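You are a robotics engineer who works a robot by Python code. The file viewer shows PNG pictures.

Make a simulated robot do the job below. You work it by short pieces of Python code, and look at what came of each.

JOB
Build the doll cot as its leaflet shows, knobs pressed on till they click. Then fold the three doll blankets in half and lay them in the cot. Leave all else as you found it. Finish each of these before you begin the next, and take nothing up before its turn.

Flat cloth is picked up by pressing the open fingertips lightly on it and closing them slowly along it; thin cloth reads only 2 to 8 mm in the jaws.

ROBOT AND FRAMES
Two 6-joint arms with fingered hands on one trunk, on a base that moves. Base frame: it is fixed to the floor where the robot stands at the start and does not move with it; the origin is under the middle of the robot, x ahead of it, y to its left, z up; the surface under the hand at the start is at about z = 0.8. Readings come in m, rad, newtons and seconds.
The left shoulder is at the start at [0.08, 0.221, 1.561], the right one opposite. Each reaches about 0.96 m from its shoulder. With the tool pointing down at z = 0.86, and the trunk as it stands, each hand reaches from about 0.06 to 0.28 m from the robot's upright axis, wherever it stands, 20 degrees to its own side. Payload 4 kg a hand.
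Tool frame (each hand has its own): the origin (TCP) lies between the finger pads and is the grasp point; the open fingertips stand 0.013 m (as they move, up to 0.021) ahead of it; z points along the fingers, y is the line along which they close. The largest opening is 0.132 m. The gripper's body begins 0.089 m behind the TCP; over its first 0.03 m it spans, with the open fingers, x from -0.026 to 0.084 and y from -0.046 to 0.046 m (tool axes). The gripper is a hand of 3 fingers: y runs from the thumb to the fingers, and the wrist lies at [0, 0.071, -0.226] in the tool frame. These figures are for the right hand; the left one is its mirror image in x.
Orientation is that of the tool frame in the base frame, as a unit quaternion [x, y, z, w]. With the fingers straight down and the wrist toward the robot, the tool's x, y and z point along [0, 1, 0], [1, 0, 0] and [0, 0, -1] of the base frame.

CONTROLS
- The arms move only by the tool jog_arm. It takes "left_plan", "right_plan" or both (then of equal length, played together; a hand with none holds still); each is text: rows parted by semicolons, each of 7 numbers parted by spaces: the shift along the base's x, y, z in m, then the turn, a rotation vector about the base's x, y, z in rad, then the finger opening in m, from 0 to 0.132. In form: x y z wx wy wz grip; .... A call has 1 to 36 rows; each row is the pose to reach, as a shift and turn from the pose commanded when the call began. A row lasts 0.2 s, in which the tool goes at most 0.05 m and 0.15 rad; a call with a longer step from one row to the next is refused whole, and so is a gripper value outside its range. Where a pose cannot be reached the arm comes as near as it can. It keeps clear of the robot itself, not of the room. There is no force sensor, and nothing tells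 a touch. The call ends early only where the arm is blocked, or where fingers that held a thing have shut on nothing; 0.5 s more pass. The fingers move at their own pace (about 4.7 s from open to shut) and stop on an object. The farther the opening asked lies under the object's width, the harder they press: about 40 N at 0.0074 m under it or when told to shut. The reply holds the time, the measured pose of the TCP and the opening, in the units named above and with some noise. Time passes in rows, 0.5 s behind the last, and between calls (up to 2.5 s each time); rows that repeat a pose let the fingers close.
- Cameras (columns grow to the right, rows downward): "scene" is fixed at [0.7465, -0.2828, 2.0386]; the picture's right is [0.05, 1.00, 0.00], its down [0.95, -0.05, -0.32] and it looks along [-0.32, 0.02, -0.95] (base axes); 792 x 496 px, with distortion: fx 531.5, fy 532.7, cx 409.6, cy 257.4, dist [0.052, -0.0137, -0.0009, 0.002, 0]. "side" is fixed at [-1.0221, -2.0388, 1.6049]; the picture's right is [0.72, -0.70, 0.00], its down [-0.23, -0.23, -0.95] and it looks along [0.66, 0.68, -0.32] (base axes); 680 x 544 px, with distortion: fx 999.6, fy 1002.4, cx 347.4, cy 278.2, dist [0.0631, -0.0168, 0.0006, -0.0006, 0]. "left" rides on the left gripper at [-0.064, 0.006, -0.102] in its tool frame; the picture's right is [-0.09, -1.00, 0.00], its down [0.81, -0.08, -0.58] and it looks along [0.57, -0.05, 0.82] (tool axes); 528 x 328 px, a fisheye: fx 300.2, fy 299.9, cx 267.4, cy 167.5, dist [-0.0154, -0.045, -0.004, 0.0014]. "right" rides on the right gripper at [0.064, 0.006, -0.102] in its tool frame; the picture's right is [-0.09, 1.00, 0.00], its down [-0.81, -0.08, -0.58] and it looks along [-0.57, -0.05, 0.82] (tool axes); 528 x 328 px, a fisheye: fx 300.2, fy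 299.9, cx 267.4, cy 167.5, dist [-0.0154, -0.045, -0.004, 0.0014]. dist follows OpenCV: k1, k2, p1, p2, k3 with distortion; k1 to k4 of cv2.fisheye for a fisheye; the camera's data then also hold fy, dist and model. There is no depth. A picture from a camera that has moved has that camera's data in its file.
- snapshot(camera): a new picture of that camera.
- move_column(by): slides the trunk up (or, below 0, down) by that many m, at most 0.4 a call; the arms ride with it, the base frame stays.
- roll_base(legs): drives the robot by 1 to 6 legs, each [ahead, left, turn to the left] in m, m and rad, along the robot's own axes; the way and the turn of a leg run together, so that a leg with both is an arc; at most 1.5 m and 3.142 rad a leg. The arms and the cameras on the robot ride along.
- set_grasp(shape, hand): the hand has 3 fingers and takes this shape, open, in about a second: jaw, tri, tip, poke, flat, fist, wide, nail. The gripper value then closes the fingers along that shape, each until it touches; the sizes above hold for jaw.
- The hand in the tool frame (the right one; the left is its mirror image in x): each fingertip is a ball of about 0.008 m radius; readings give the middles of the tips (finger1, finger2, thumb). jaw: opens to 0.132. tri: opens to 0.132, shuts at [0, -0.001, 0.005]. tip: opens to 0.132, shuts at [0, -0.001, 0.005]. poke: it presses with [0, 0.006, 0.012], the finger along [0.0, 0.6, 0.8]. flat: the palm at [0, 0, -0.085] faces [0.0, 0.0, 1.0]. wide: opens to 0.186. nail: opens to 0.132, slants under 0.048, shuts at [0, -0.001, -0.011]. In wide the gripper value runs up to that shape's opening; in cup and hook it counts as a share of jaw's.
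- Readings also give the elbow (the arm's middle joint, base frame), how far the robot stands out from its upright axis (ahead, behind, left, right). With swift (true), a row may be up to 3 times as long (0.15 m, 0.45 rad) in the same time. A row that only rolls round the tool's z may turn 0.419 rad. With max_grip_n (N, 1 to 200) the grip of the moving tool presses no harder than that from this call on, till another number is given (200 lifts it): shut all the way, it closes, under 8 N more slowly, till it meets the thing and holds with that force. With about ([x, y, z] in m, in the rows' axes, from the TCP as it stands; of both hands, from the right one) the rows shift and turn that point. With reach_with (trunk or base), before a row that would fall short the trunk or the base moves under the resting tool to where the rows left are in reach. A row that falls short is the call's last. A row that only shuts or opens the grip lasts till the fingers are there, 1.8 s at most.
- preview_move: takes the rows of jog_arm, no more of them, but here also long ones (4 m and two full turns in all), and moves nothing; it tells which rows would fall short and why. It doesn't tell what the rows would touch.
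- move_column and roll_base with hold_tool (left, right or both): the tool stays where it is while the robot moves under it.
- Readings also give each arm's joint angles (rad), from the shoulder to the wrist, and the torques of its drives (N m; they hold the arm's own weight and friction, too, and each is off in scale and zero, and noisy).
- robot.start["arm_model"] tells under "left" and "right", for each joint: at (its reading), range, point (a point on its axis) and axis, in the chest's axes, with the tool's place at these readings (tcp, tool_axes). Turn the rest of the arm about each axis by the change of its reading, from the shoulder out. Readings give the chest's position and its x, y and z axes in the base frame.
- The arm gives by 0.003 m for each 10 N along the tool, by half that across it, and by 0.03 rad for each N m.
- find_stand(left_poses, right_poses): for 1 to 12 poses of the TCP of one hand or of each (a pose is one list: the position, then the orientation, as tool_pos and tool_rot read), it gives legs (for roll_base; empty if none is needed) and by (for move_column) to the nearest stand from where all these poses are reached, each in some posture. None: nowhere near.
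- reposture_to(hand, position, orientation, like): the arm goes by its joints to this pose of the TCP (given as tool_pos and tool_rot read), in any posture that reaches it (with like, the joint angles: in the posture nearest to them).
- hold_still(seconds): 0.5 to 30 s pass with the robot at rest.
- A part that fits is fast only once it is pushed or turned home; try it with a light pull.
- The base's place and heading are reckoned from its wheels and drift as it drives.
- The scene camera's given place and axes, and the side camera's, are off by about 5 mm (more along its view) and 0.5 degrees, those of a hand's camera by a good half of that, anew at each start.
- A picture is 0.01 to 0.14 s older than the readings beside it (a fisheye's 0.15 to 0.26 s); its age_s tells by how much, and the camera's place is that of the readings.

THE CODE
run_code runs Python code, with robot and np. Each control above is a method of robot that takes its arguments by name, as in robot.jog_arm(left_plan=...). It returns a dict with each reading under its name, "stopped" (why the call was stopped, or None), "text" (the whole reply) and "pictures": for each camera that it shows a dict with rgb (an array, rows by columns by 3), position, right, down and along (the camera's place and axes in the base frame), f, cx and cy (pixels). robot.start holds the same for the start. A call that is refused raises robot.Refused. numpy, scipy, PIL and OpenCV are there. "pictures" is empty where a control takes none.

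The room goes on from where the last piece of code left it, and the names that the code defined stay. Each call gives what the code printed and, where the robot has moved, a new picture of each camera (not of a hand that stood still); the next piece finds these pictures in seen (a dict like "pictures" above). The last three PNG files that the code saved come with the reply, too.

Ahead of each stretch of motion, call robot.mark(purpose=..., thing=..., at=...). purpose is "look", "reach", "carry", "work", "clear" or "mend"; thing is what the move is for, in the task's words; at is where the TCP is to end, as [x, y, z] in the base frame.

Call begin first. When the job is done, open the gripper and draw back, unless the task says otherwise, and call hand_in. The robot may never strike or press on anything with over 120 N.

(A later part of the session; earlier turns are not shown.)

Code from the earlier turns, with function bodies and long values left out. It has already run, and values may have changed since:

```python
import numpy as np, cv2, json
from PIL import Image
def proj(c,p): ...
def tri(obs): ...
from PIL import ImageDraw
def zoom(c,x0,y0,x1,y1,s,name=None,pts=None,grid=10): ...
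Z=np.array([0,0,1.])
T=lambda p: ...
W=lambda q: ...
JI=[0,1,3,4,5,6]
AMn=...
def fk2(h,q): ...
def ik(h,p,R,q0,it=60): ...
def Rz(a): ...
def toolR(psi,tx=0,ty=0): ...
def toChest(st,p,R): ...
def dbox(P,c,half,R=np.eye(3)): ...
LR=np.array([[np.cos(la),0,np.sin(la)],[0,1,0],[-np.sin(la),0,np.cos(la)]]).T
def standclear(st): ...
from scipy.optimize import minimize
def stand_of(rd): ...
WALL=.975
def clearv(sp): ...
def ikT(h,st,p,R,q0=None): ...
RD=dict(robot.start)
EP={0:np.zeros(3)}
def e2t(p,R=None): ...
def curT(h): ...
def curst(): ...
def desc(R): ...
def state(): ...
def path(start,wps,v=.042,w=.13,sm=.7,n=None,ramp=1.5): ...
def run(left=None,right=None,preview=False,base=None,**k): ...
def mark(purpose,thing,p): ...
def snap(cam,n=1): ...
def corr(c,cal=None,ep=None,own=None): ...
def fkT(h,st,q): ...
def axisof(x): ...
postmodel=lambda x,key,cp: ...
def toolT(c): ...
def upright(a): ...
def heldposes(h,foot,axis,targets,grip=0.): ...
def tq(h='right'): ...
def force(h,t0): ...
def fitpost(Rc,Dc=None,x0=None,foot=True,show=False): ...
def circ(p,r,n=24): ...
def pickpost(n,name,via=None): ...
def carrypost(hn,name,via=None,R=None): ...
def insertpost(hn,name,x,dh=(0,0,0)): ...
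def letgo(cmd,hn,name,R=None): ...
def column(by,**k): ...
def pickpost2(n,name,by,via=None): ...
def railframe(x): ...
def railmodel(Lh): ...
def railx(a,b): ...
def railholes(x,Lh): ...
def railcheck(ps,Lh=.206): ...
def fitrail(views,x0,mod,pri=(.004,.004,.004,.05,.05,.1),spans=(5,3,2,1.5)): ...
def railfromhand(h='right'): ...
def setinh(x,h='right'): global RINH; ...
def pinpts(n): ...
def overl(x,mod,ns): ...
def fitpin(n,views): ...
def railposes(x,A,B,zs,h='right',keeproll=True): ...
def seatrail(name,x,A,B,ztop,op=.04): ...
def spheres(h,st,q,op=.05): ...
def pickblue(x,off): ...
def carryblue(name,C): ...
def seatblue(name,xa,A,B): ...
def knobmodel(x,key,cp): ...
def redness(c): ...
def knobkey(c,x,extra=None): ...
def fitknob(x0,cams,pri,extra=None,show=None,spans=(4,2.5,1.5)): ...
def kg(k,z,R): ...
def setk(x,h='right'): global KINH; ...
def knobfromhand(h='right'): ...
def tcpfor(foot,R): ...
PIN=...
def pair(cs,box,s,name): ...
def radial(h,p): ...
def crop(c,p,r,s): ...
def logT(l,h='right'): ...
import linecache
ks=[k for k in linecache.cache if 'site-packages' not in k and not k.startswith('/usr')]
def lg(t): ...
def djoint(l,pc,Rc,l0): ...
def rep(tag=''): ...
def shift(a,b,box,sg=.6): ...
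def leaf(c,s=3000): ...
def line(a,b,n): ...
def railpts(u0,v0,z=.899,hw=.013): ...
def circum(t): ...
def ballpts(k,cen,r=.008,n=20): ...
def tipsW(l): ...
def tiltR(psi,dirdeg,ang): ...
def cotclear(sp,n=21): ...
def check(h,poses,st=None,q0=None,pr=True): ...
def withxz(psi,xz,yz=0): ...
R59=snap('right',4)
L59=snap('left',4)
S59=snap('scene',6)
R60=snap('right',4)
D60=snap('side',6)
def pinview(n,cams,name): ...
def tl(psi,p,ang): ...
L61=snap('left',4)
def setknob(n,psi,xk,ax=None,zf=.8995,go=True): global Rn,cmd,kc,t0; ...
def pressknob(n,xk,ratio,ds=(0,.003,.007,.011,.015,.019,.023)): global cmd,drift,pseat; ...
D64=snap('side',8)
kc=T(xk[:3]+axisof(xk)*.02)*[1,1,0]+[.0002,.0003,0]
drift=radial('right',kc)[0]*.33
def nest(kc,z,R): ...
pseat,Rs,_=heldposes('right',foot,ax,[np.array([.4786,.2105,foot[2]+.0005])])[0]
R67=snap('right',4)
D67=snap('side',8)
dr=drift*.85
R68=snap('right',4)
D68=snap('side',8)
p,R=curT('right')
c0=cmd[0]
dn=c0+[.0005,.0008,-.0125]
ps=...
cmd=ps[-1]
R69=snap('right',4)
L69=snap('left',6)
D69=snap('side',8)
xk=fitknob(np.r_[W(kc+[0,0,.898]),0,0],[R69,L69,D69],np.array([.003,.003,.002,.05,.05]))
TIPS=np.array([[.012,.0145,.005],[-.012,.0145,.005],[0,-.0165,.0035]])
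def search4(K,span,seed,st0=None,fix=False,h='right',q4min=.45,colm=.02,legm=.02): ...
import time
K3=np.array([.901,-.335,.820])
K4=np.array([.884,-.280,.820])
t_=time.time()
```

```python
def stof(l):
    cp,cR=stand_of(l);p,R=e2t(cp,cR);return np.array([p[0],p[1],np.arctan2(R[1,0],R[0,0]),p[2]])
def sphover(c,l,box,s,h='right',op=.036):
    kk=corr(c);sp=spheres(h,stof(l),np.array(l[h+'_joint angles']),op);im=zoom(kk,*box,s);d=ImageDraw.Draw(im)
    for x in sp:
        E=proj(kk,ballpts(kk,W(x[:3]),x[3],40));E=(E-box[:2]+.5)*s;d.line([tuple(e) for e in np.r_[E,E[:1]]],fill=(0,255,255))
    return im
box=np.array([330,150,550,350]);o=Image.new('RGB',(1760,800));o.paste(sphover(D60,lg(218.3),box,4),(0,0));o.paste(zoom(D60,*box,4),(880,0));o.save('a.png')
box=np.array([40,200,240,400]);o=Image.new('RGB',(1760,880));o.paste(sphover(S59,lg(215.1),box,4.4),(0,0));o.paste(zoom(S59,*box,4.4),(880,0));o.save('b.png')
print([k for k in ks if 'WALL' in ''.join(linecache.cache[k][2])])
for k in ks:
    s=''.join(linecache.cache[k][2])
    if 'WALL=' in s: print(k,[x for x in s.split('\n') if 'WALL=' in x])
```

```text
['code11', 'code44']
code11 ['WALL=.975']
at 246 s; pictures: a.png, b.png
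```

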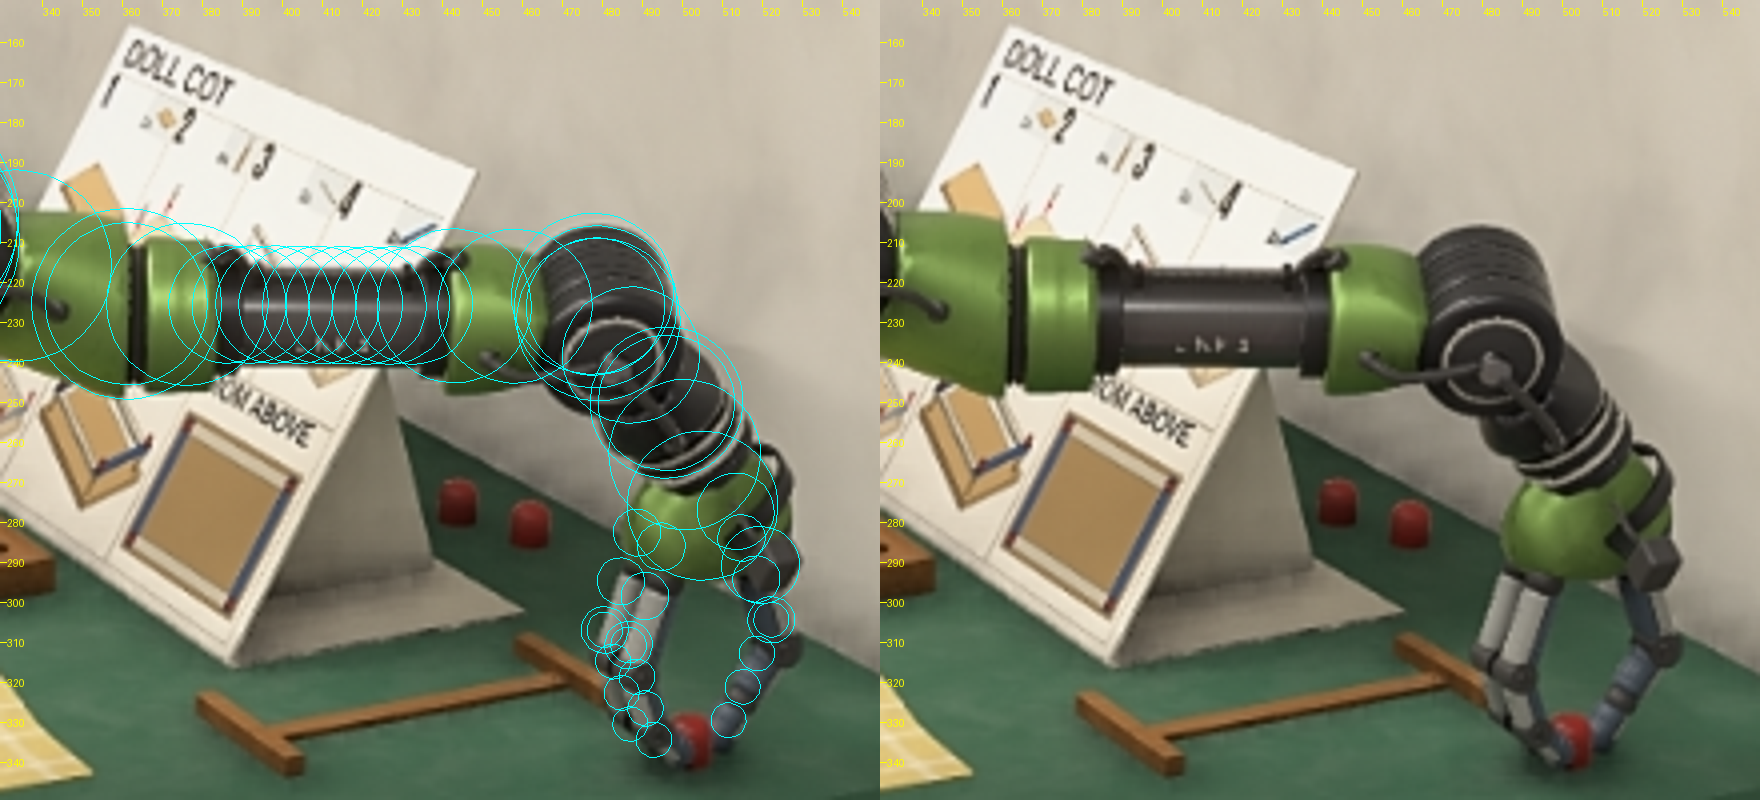

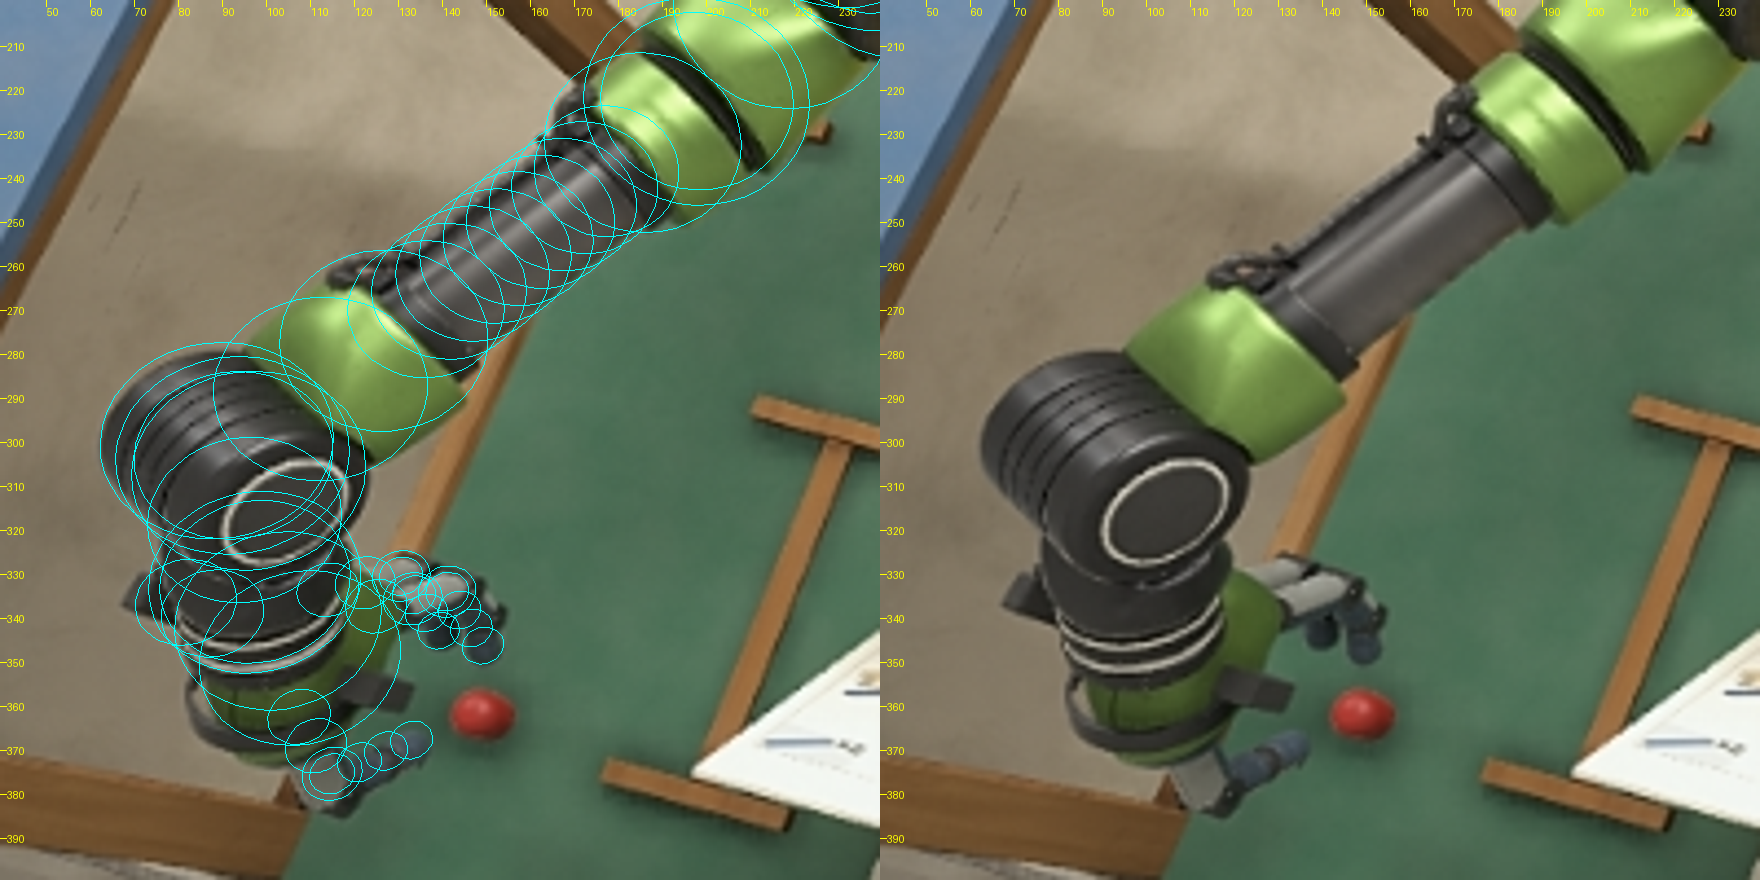

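```python
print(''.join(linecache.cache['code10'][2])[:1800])
D=snap('side',12);S=snap('scene',12)
def br(c,g=.6): return np.clip((c['rgb']/255.)**g*255,0,255).astype(np.uint8)
kD,kS=corr(D),corr(S)
pts=np.concatenate([line((u,-1.6,z),(u,.9,z),150) for u,z in((.975,0),(.975,.08),(.96,.797))])
zoom(br(D),300,380,460,500,9,'a.png',pts=proj(kD,pts))
zoom(br(S),0,350,200,496,8,'b.png',pts=proj(kS,pts))
o=Image.new('RGB',(1584,984))
for i,c in enumerate((R59,R60,L59,L61)): o.paste(zoom(br(c,.8),0,0,528,328,1.5,pts=proj(corr(c),pts),grid=50),(792*(i%2),492*(i//2)))
o.save('c.png')
```

```text
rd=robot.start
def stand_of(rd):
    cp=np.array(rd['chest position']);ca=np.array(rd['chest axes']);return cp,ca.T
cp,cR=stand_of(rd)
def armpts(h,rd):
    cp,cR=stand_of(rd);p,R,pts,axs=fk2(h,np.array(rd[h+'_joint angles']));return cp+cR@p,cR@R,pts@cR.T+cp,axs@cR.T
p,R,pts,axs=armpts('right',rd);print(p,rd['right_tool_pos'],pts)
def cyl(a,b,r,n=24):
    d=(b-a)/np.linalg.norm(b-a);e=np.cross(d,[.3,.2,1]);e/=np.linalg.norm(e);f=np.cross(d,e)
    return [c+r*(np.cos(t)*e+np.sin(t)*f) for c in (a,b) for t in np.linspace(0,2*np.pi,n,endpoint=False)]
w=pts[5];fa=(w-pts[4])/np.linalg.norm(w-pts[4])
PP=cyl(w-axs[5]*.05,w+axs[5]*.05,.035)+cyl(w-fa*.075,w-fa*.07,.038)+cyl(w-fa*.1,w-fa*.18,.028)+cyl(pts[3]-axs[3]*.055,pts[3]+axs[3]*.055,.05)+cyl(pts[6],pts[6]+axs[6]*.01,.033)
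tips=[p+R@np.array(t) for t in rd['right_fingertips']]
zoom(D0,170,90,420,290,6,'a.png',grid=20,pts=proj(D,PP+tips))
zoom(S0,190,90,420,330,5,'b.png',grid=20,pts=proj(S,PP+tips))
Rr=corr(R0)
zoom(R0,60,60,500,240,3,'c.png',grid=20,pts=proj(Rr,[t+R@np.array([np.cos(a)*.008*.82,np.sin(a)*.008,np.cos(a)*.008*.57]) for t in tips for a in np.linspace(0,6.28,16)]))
at 246 s; pictures: a.png, b.png, c.png
```

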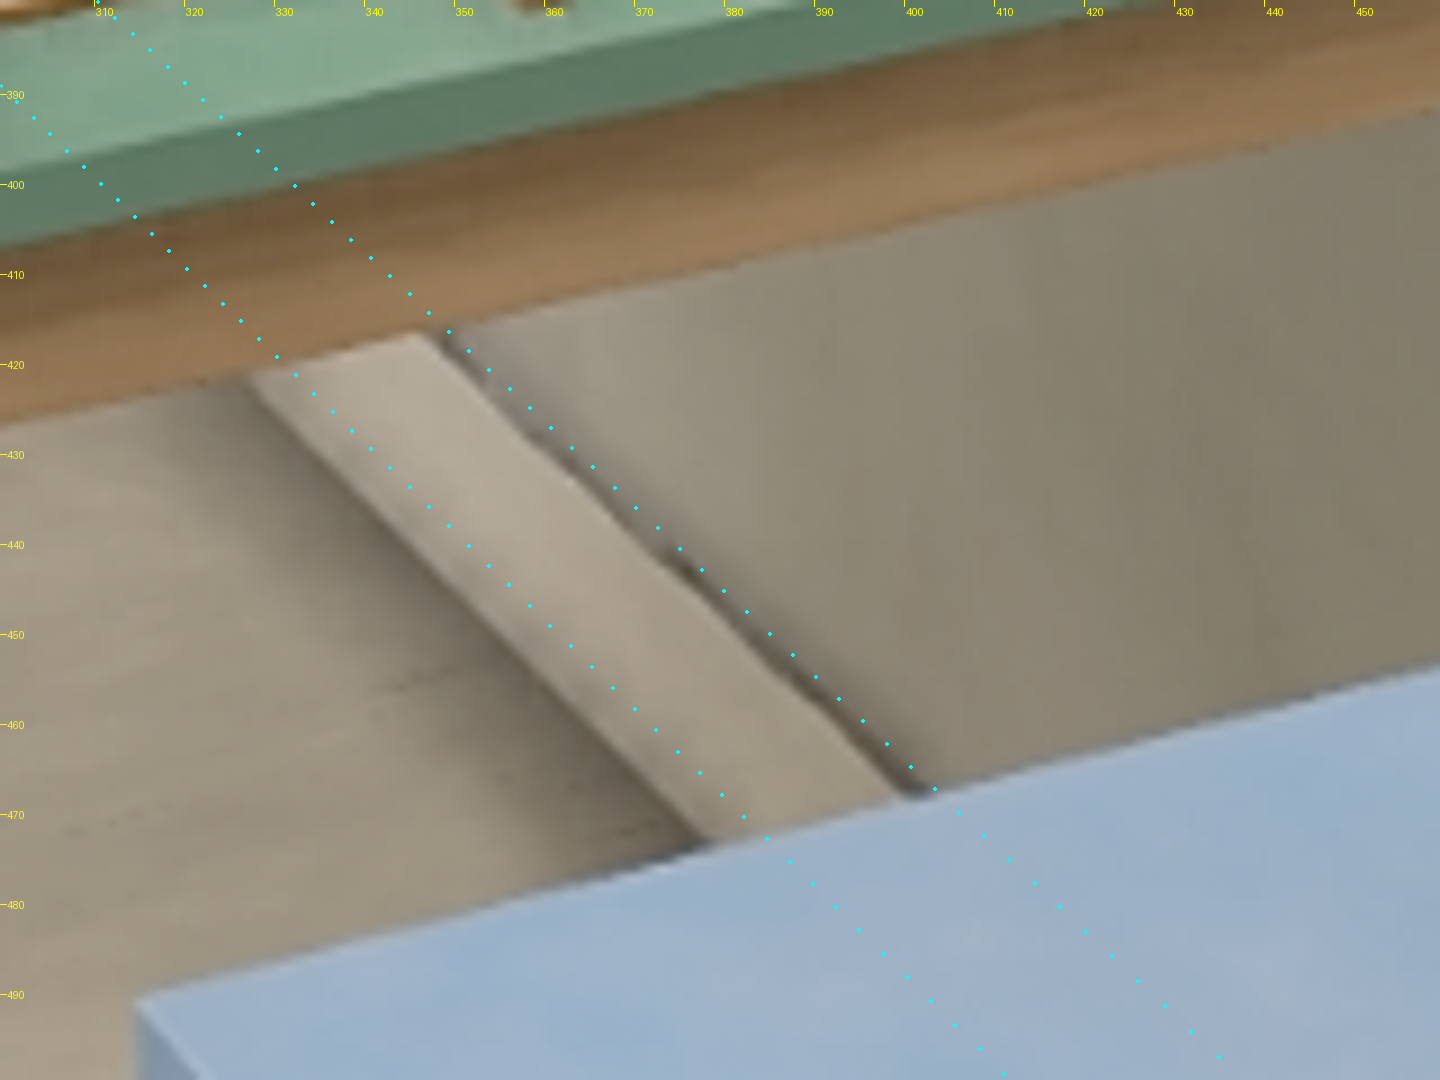

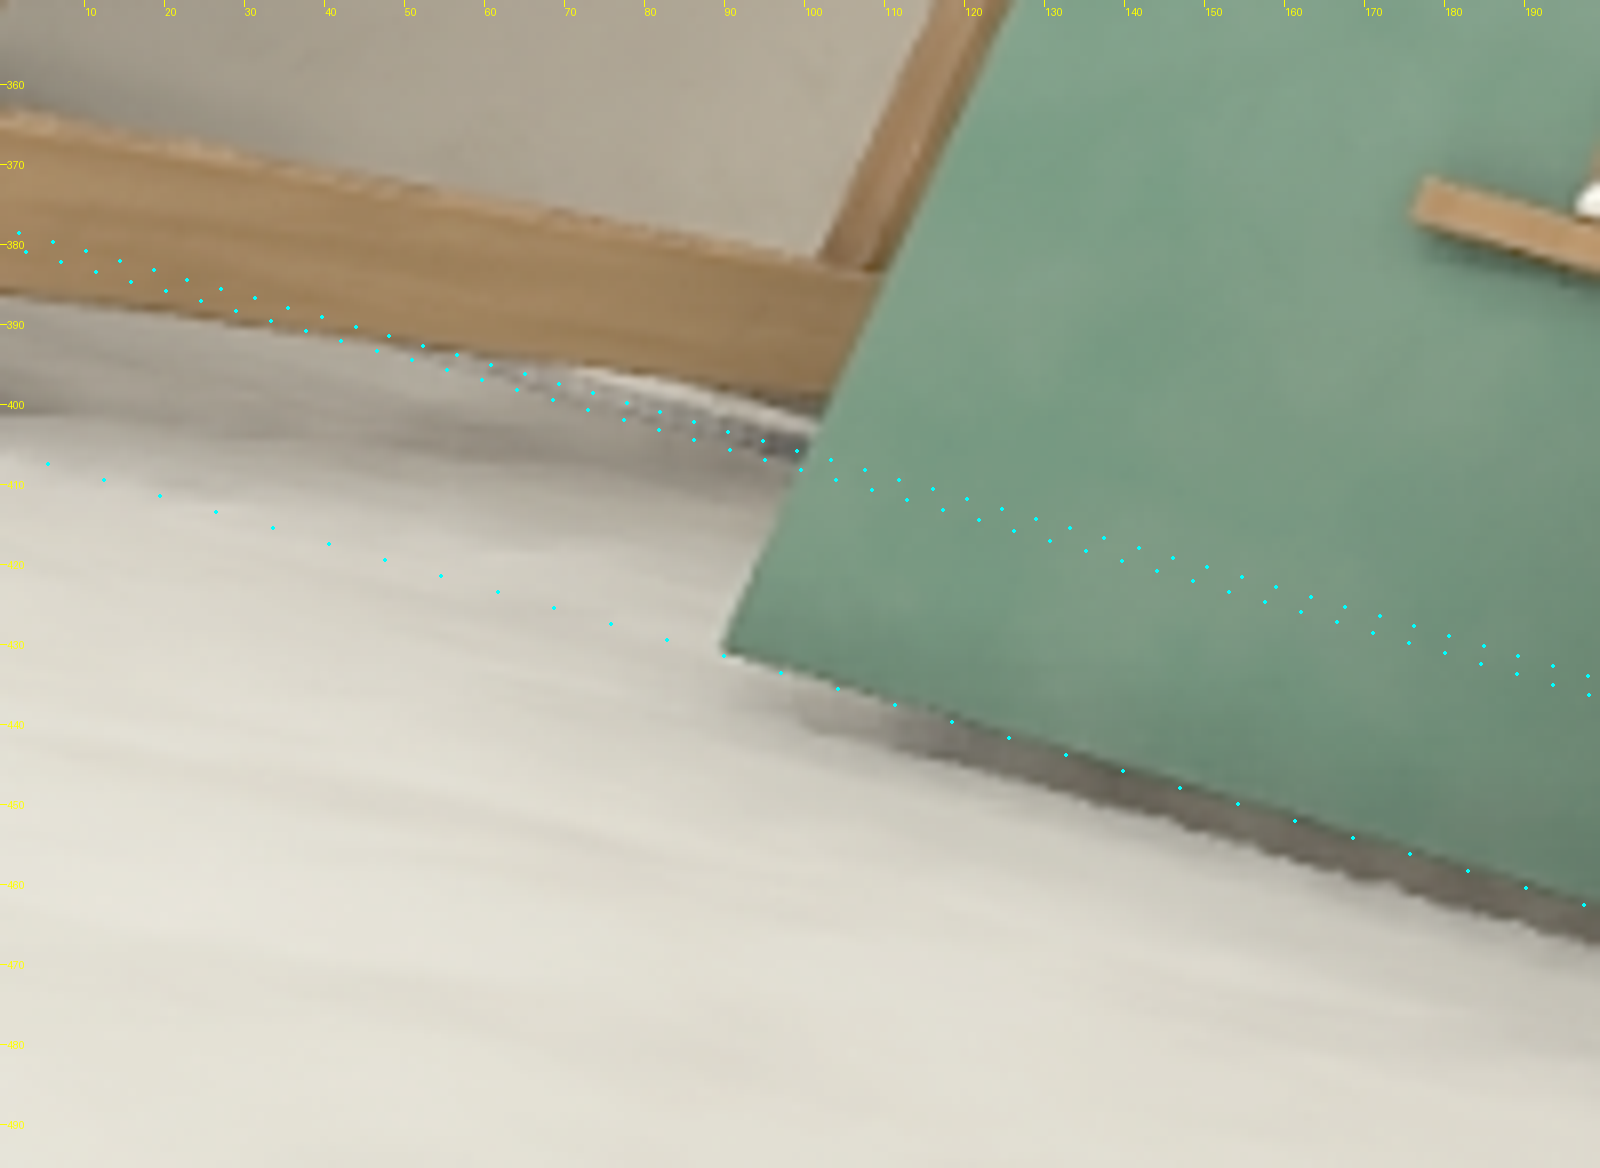

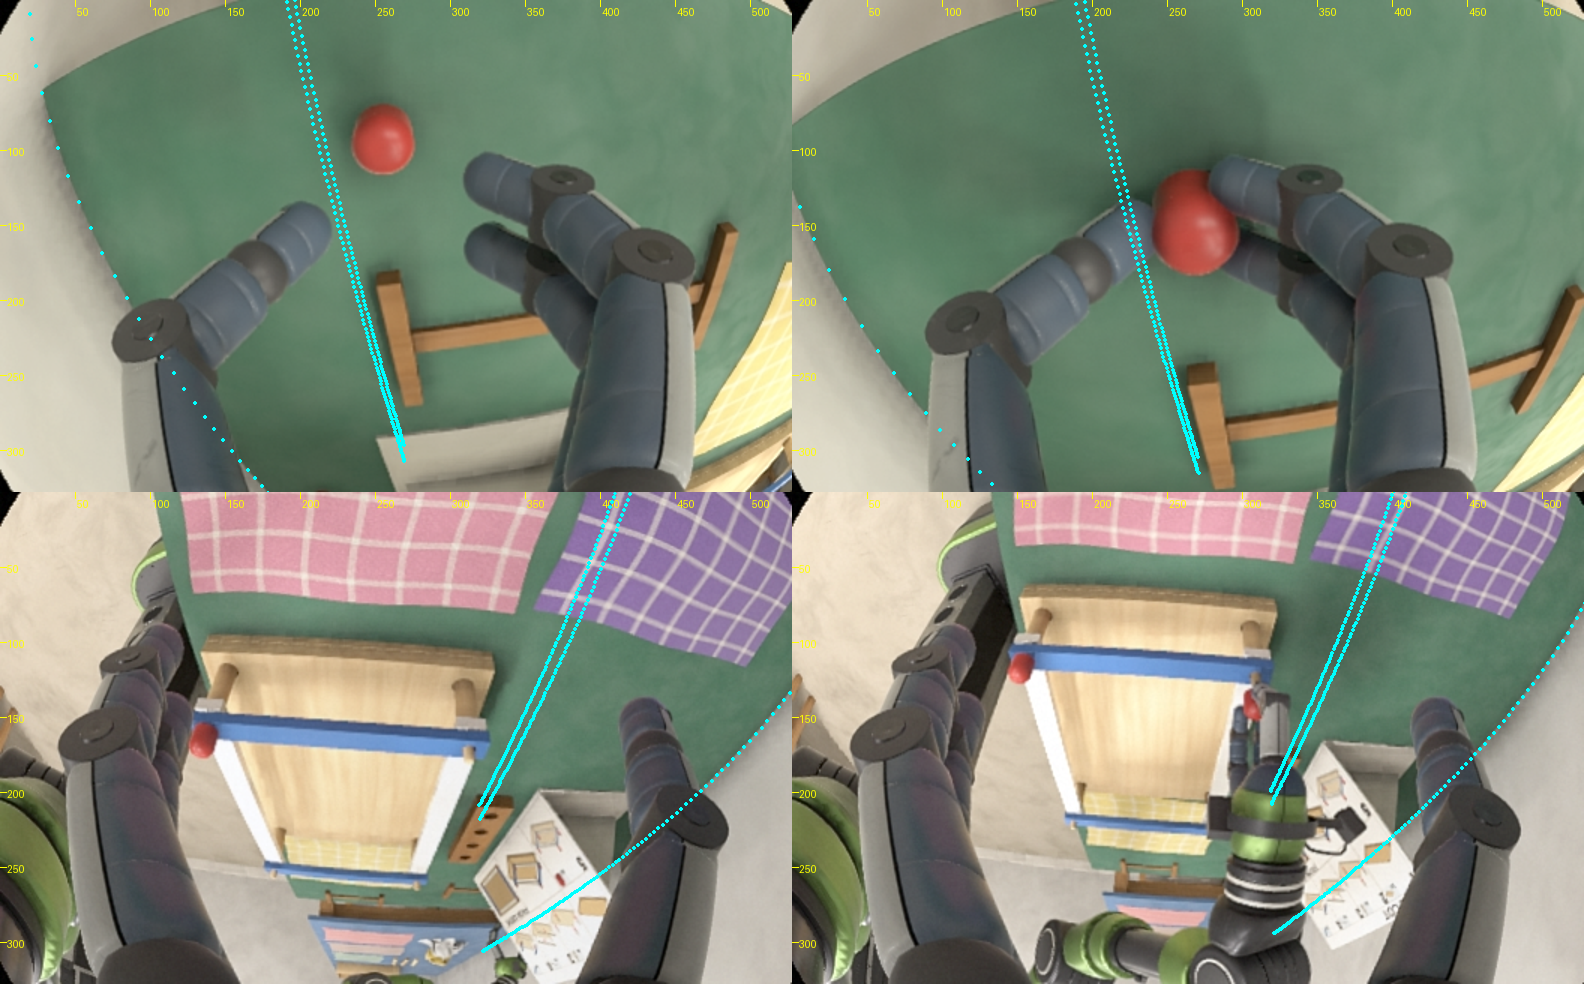

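```python
tr=[tri([(kD,np.array(a)),(kS,np.array(b))]) for a,b in(((448.5,192.0),(196.8,375.0)),((361.3,155.8),(423.5,440.0)))];print([(T(p).round(4),e) for p,e in tr])
WALL=.973
def fine(h,st,q):
    "gaps: forearm and wrist to the leaflet's top edge and plate; wrist drum to the wall"
    p,R,pts,axs=fk2(h,q);Rc=Rz(st[2]);o=np.array([st[0],st[1],st[3]]);w=Rc@pts[5]+o;e4=Rc@pts[4]+o;a5=Rc@axs[5];fa=(w-e4)/np.linalg.norm(w-e4)
    t=np.linspace(.04,.30,53);r=np.where(t<=.085,.038,np.where(t<.195,.026,np.where(t<.23,.038,.047)))
    P=w-fa*t[:,None];lf=(dbox(P,np.array([.716,-.23,.932]),np.array([.152,.211,.003]),LR)-r)
    wall=WALL-w[0]-(.035*np.sqrt(1-a5[0]**2)+.040*abs(a5[0]))
    sp=spheres(h,st,q,.036)[-27:];n=len(sp);rest=clearv(np.r_[sp])[:3*n]
    return np.r_[lf,wall,rest]
def search5(Ks,st0,psi0,span=.008,q4min=.42,fixh=None,colm=.02,fix=False):
    n=len(Ks);h='right'
    def un(x,i):
        q=np.zeros(7);q[JI]=x[4+7*i:10+7*i];return np.r_[x[:3],x[10+7*i]],q
    def ineq(x):
        o=[standclear(un(x,0)[0])[0]-colm,standclear(un(x,0)[0])[1]-.02]
        for i in range(n):
            st,q=un(x,i);p,R=fkT(h,st,q);z=TIPS@R[2];o+=list(fine(h,st,q)-x[3])+list(span-(z[:,None]-z[None]).ravel())
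        return np.array(o)
    def eq(x): return np.concatenate([fkT(h,*un(x,i))[0]-Ks[i] for i in range(n)])
    rg=AMn[h]['rg'][JI]+np.array([.08,-.08]);rg[2,0]=q4min
    b=[(-.3,.3),(-.375,.5),(-1.5,1.5) if fixh is None else (fixh-1e-6,fixh+1e-6),(-1,1)];x0=list(st0[:3])+[-.01]
    if fix: b[:3]=[(s-1e-6,s+1e-6) for s in st0[:3]]
    for K in Ks:
        q,e=ik(h,*toChest(np.array(st0),K,toolR(psi0,-8)),[st0[2],.7,0,.5,0,-1.6,-np.radians(psi0)]);x0+=list(q[JI])+[st0[3]];b+=[tuple(r) for r in rg]+[(1.05,1.58)]
    x0=np.clip(x0,[a for a,_ in b],[a for _,a in b])
    r=minimize(lambda x:-x[3],x0,method='SLSQP',bounds=b,constraints=[dict(type='ineq',fun=ineq),dict(type='eq',fun=eq)],options=dict(maxiter=120))
    print('ok' if np.abs(eq(r.x)).max()<1e-3 and ineq(r.x).min()>-1e-3 else 'FAIL','clear %.4f'%r.x[3],r.x[:3].round(3));out=[]
    for i in range(n):
        st,q=un(r.x,i);p,R=fkT(h,st,q);f=fine(h,st,q);print('    chest %.3f'%st[3],desc(R),q[JI].round(2),'leaf %.3f wall %.3f rest %.3f'%(f[:53].min(),f[53],f[54:].min()));out.append((st,q,R))
    return out
SOL={}
for hd in(0.,.315,.6):
    SOL[hd]=search5([K4,K3],[.2,-.12,hd,1.48],0,fixh=hd)
    s=SOL[hd][0][0].copy();s[3]=1.56
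    for n in('H1','H2'):
        o=[]
        for psi in range(-180,180,30):
            sc,q,e=ikT('right',s,PIN[n]+[0,0,.012],toolR(psi,-6))
            if sc>0: o.append((psi,round(sc,2)))
        print('   ',n,o)
```

```text
[(array([ 0.7897, -0.4398,  1.0633]), [array([ 0.2, -0. ]), array([ 0.2, -0.2])]), (array([ 0.7898, -0.0176,  1.0615]), [array([0.5, 0. ]), array([ 0.5, -0.6])])]
ok clear 0.0070 [ 0.235 -0.062  0.   ]
    chest 1.441 psi -5.0 xz -0.7 yz 10.1 [-0.    0.8   0.42  0.04 -1.74  0.09] leaf 0.007 wall 0.023 rest 0.040
    chest 1.439 psi -4.3 xz -2.1 yz 14.4 [ 0.08  0.8   0.43 -0.03 -1.68  0.02] leaf 0.007 wall 0.021 rest 0.025
    H1 [(-30, np.float64(0.04)), (0, np.float64(0.14)), (30, np.float64(0.13)), (60, np.float64(0.04))]
    H2 [(-180, np.float64(0.51)), (-120, np.float64(0.51)), (-90, np.float64(0.54)), (-60, np.float64(0.38)), (-30, np.float64(0.12)), (90, np.float64(0.06)), (120, np.float64(0.31)), (150, np.float64(0.54))]
ok clear 0.0135 [ 0.194 -0.096  0.315]
    chest 1.467 psi -2.3 xz -0.3 yz 9.0 [ 0.31  0.75  0.42  0.02 -1.72  0.04] leaf 0.014 wall 0.019 rest 0.040
    chest 1.462 psi -1.7 xz -1.1 yz 12.5 [ 0.4   0.76  0.42 -0.04 -1.67 -0.04] leaf 0.015 wall 0.014 rest 0.026
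    H1 [(-30, np.float64(0.13)), (0, np.float64(0.27)), (30, np.float64(0.28)), (60, np.float64(0.18))]
    H2 [(-180, np.float64(0.49)), (-150, np.float64(0.09)), (-120, np.float64(0.49)), (-90, np.float64(0.51)), (-60, np.float64(0.43)), (-30, np.float64(0.15)), (90, np.float64(0.05)), (120, np.float64(0.28)), (150, np.float64(0.52))]
ok clear 0.0156 [ 0.155 -0.145  0.6  ]
    chest 1.475 psi 2.7 xz 0.4 yz 8.6 [ 0.6   0.74  0.42 -0.02 -1.71 -0.04] leaf 0.016 wall 0.017 rest 0.039
    chest 1.473 psi 3.2 xz -0.1 yz 12.8 [ 0.69  0.74  0.44 -0.07 -1.65 -0.13] leaf 0.016 wall 0.016 rest 0.025
    H1 [(-180, np.float64(0.0)), (-60, np.float64(0.12)), (-30, np.float64(0.36)), (0, np.float64(0.46)), (30, np.float64(0.46)), (60, np.float64(0.19)), (90, np.float64(0.0))]
    H2 [(-180, np.float64(0.49)), (-150, np.float64(0.16)), (-120, np.float64(0.47)), (-90, np.float64(0.5)), (-60, np.float64(0.45)), (-30, np.float64(0.17)), (90, np.float64(0.04)), (120, np.float64(0.26)), (150, np.float64(0.52))]
at 246 s; pictures: none, as the robot has not moved
```

```python
print(EP)
for hd in(.315,.45):
    SOL[hd]=search5([K4,K3],[.19,-.1,hd,1.47],-25,span=.003,fixh=hd,colm=.022)
    SOL[hd,1]=search5([K4,K3],[.19,-.1,hd,1.47],25,span=.003,fixh=hd,colm=.022)
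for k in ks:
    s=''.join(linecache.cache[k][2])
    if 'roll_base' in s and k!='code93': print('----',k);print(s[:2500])
```

```text
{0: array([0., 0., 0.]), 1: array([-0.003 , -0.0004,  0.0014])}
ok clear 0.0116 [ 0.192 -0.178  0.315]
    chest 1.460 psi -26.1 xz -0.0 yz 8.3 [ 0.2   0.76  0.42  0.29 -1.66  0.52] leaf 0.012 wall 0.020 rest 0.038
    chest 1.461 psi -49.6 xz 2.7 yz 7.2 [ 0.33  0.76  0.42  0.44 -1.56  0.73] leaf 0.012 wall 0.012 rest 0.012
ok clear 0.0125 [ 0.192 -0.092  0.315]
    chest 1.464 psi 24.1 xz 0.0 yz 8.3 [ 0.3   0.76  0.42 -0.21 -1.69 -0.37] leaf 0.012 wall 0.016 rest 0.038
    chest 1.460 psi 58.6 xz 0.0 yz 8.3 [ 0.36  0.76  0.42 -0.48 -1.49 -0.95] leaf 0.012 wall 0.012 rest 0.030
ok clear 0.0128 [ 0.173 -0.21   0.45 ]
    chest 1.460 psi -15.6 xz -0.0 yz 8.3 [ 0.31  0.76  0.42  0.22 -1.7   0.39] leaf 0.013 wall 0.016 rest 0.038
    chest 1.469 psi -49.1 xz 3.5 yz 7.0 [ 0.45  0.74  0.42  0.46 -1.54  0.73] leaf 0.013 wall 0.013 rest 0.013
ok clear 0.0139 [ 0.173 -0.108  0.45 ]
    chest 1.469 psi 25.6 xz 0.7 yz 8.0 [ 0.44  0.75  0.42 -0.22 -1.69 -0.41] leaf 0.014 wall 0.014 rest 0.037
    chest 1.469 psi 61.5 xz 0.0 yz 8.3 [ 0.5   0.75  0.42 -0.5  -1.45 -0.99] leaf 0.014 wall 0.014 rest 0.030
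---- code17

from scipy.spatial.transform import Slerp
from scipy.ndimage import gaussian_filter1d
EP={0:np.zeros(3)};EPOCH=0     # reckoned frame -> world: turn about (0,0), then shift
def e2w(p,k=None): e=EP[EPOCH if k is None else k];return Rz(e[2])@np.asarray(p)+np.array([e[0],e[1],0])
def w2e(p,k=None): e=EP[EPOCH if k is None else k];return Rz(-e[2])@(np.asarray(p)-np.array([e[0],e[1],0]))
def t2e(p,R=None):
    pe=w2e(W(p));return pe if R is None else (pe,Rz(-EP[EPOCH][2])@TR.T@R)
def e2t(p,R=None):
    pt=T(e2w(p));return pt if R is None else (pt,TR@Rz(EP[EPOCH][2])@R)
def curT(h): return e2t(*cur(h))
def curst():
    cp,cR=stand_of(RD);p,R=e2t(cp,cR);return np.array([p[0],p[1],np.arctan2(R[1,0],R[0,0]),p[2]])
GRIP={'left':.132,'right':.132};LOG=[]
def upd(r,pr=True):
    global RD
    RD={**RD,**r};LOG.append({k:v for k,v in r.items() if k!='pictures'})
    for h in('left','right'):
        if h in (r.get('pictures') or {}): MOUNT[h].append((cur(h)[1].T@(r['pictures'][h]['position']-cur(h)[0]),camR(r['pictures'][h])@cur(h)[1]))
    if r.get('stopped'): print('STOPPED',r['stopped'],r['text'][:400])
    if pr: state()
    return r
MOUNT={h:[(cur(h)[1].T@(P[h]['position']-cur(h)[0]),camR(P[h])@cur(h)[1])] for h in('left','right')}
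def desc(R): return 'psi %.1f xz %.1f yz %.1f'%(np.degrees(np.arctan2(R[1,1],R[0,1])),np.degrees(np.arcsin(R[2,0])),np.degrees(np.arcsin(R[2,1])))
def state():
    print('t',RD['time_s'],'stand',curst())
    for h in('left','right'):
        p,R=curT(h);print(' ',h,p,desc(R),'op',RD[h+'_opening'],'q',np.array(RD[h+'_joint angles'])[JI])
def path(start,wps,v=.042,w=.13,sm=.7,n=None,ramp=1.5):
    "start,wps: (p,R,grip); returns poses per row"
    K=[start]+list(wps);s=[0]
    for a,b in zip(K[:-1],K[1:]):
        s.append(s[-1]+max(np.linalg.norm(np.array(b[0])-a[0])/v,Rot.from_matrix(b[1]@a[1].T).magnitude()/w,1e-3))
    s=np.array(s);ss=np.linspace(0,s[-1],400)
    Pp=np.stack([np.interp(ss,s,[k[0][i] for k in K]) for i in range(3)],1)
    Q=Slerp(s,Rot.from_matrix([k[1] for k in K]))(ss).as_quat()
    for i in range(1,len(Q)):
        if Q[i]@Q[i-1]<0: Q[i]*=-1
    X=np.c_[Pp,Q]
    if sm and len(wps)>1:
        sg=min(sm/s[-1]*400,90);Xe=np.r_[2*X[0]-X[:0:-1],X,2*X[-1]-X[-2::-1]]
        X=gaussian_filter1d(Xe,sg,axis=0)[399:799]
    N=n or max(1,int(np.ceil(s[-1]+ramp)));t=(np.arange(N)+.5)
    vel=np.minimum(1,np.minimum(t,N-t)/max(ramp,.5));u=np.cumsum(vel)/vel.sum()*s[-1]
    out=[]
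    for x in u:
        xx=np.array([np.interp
at 246 s; pictures: none, as the robot has not moved
```

```python
SK=np.array([.181,-.16,.40,1.47]);print(standclear(SK))
solK=search5([K4,K3],SK,-15,span=.0045,fix=True)
def gaps(h,st,q,op=.036):
    sp=spheres(h,st,q,op);f=fine(h,st,q);up=clearv(sp[:11]) if False else dbox(sp[:11,:3],np.array([.716,-.23,.932]),np.array([.152,.211,.003]),LR)-sp[:11,3]
    return min(f[:53].min(),up.min()),f[53],f[54:].min(),cotclear(sp)
def trace(poses,st,q,h='right',ev=2):
    rg=AMn[h]['rg']
    for i,(p,R,g) in enumerate(poses):
        q,e=ik(h,*toChest(st,p,R),q);m=np.minimum(q-rg[:,0],rg[:,1]-q)[JI]
        if i%ev==0 or i==len(poses)-1: print(i,p.round(3),desc(R),q[JI].round(2),'e%.3f m%.2f'%(e,m.min()),'arm %.3f wall %.3f hand %.3f cot %.3f'%gaps(h,st,q))
    return q
st=curst();p,R=curT('right');pc,Rc=toChest(st,p,R);SH=SK.copy();SH[3]=1.582
p1,R1=Rz(SH[2])@pc+np.array([SH[0],SH[1],SH[3]]),Rz(SH[2])@Rc;print(p1,desc(R1))
stK,qK,RK=solK[0];dzK=SH[3]-stK[3];gK=K4.copy()
wp=[(np.array([.76,-.03,1.165]),tiltR(-50,35,18),.038),(np.array([.885,-.22,1.12]),tiltR(-22,10,27),.038),(np.array([.892,-.275,1.02]),tiltR(-15,0,15),.038),(gK+Z*dzK,RK,.038)]
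ps=path((p1,R1,.038),wp);q=trace(ps,SH,np.array(RD['right_joint angles']))
```

```text
(np.float64(0.02098106188157739), np.float64(0.21532839400917123))
ok clear 0.0110 [ 0.181 -0.16   0.4  ]
    chest 1.474 psi -14.9 xz 0.4 yz 9.5 [ 0.33  0.74  0.42  0.17 -1.67  0.3 ] leaf 0.011 wall 0.023 rest 0.039
    chest 1.455 psi 1.4 xz -0.0 yz 11.1 [ 0.4   0.74  0.48 -0.01 -1.73 -0.03] leaf 0.011 wall 0.011 rest 0.025
[0.643  0.2815 1.1785] psi -87.5 xz -1.1 yz 7.6
0 [0.648 0.269 1.178] psi -86.0 xz -0.3 yz 7.3 [-0.66  0.83  1.01  0.32 -1.36  2.57] e0.000 m0.43 arm 0.334 wall 0.269 hand 0.240 cot 0.364
2 [0.677 0.191 1.175] psi -77.1 xz 4.2 yz 5.8 [-0.55  0.63  1.36  0.39 -1.52  2.35] e0.000 m0.48 arm 0.298 wall 0.249 hand 0.222 cot 0.321
4 [0.706 0.114 1.171] psi -68.2 xz 9.0 yz 4.9 [-0.42  0.48  1.6   0.49 -1.65  2.1 ] e0.000 m0.36 arm 0.277 wall 0.228 hand 0.158 cot 0.286
6 [0.735 0.037 1.168] psi -59.2 xz 13.8 yz 4.8 [-0.26  0.36  1.75  0.6  -1.77  1.83] e0.000 m0.24 arm 0.262 wall 0.205 hand 0.104 cot 0.266
8 [ 0.767 -0.039  1.162] psi -50.3 xz 17.6 yz 7.0 [-0.09  0.3   1.82  0.67 -1.9   1.53] e0.000 m0.11 arm 0.249 wall 0.178 hand 0.084 cot 0.261
10 [ 0.811 -0.107  1.147] psi -41.6 xz 17.7 yz 14.0 [ 0.05  0.31  1.77  0.6  -2.01  1.2 ] e0.000 m0.00 arm 0.234 wall 0.146 hand 0.062 cot 0.266
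12 [ 0.855 -0.175  1.13 ] psi -32.6 xz 15.8 yz 21.5 [ 0.17  0.34  1.68  0.46 -2.01  0.85] e0.014 m0.00 arm 0.218 wall 0.117 hand 0.069 cot 0.274
14 [ 0.885 -0.232  1.094] psi -23.5 xz 11.3 yz 24.3 [ 0.27  0.38  1.52  0.32 -2.01  0.55] e0.010 m0.00 arm 0.195 wall 0.088 hand 0.044 cot 0.284
16 [ 0.89  -0.269  1.022] psi -16.8 xz 4.7 yz 18.6 [ 0.32  0.46  1.19  0.22 -1.98  0.39] e0.000 m0.03 arm 0.148 wall 0.054 hand 0.026 cot 0.304
18 [ 0.885 -0.279  0.942] psi -15.0 xz 1.0 yz 10.9 [ 0.33  0.65  0.64  0.18 -1.77  0.32] e0.000 m0.24 arm 0.103 wall 0.027 hand 0.031 cot 0.343
19 [ 0.884 -0.28   0.928] psi -14.9 xz 0.4 yz 9.5 [ 0.33  0.74  0.42  0.17 -1.67  0.3 ] e0.000 m0.34 arm 0.101 wall 0.023 hand 0.035 cot 0.360
at 246 s; pictures: none, as the robot has not moved
```

```python
S70=snap('scene',4);D70=snap('side',4)
Image.fromarray(S70['rgb']).resize((1584,992),Image.BICUBIC).save('a.png');Image.fromarray(D70['rgb']).resize((1360,1088),Image.BICUBIC).save('b.png')
state();print(solK,KINH,PIN)
```

```text
t 246.0 stand [-0.0198 -0.1876  0.315   1.3682]
  left [0.4095 0.431  1.1296] psi 180.0 xz 20.2 yz -0.0 op 0.1319 q [ 0.606  0.827  1.482  0.801 -1.929  2.789]
  right [0.478  0.213  0.9647] psi -92.3 xz -1.1 yz 7.6 op 0.0383 q [-0.677  0.869  0.944  0.3   -1.326  2.611]
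[(array([ 0.181 , -0.16  ,  0.4   ,  1.4739]), array([ 0.3283,  0.7394,  0.    ,  0.4225,  0.1734, -1.6698,  0.3009]), array([[ 0.256 ,  0.953 ,  0.162 ],
       [ 0.9667, -0.2537, -0.0349],
       [ 0.0078,  0.1655, -0.9862]])), (array([ 0.181 , -0.16  ,  0.4   ,  1.4552]), array([ 0.4047,  0.7427,  0.    ,  0.4801, -0.0137, -1.7304, -0.0278]), array([[-0.0244,  0.981 ,  0.1926],
       [ 0.9997,  0.0239,  0.0047],
       [-0.    ,  0.1926, -0.9813]]))] (array([-0.0002, -0.0011,  0.0198]), array([-0.046 ,  0.0742, -0.9962])) {'H1': array([ 0.2479, -0.1698,  0.911 ]), 'H2': array([ 0.4783, -0.1698,  0.911 ]), 'H3': array([0.248 , 0.2106, 0.911 ]), 'H4': array([0.4792, 0.2108, 0.911 ])}
at 246 s; pictures: a.png, b.png
```

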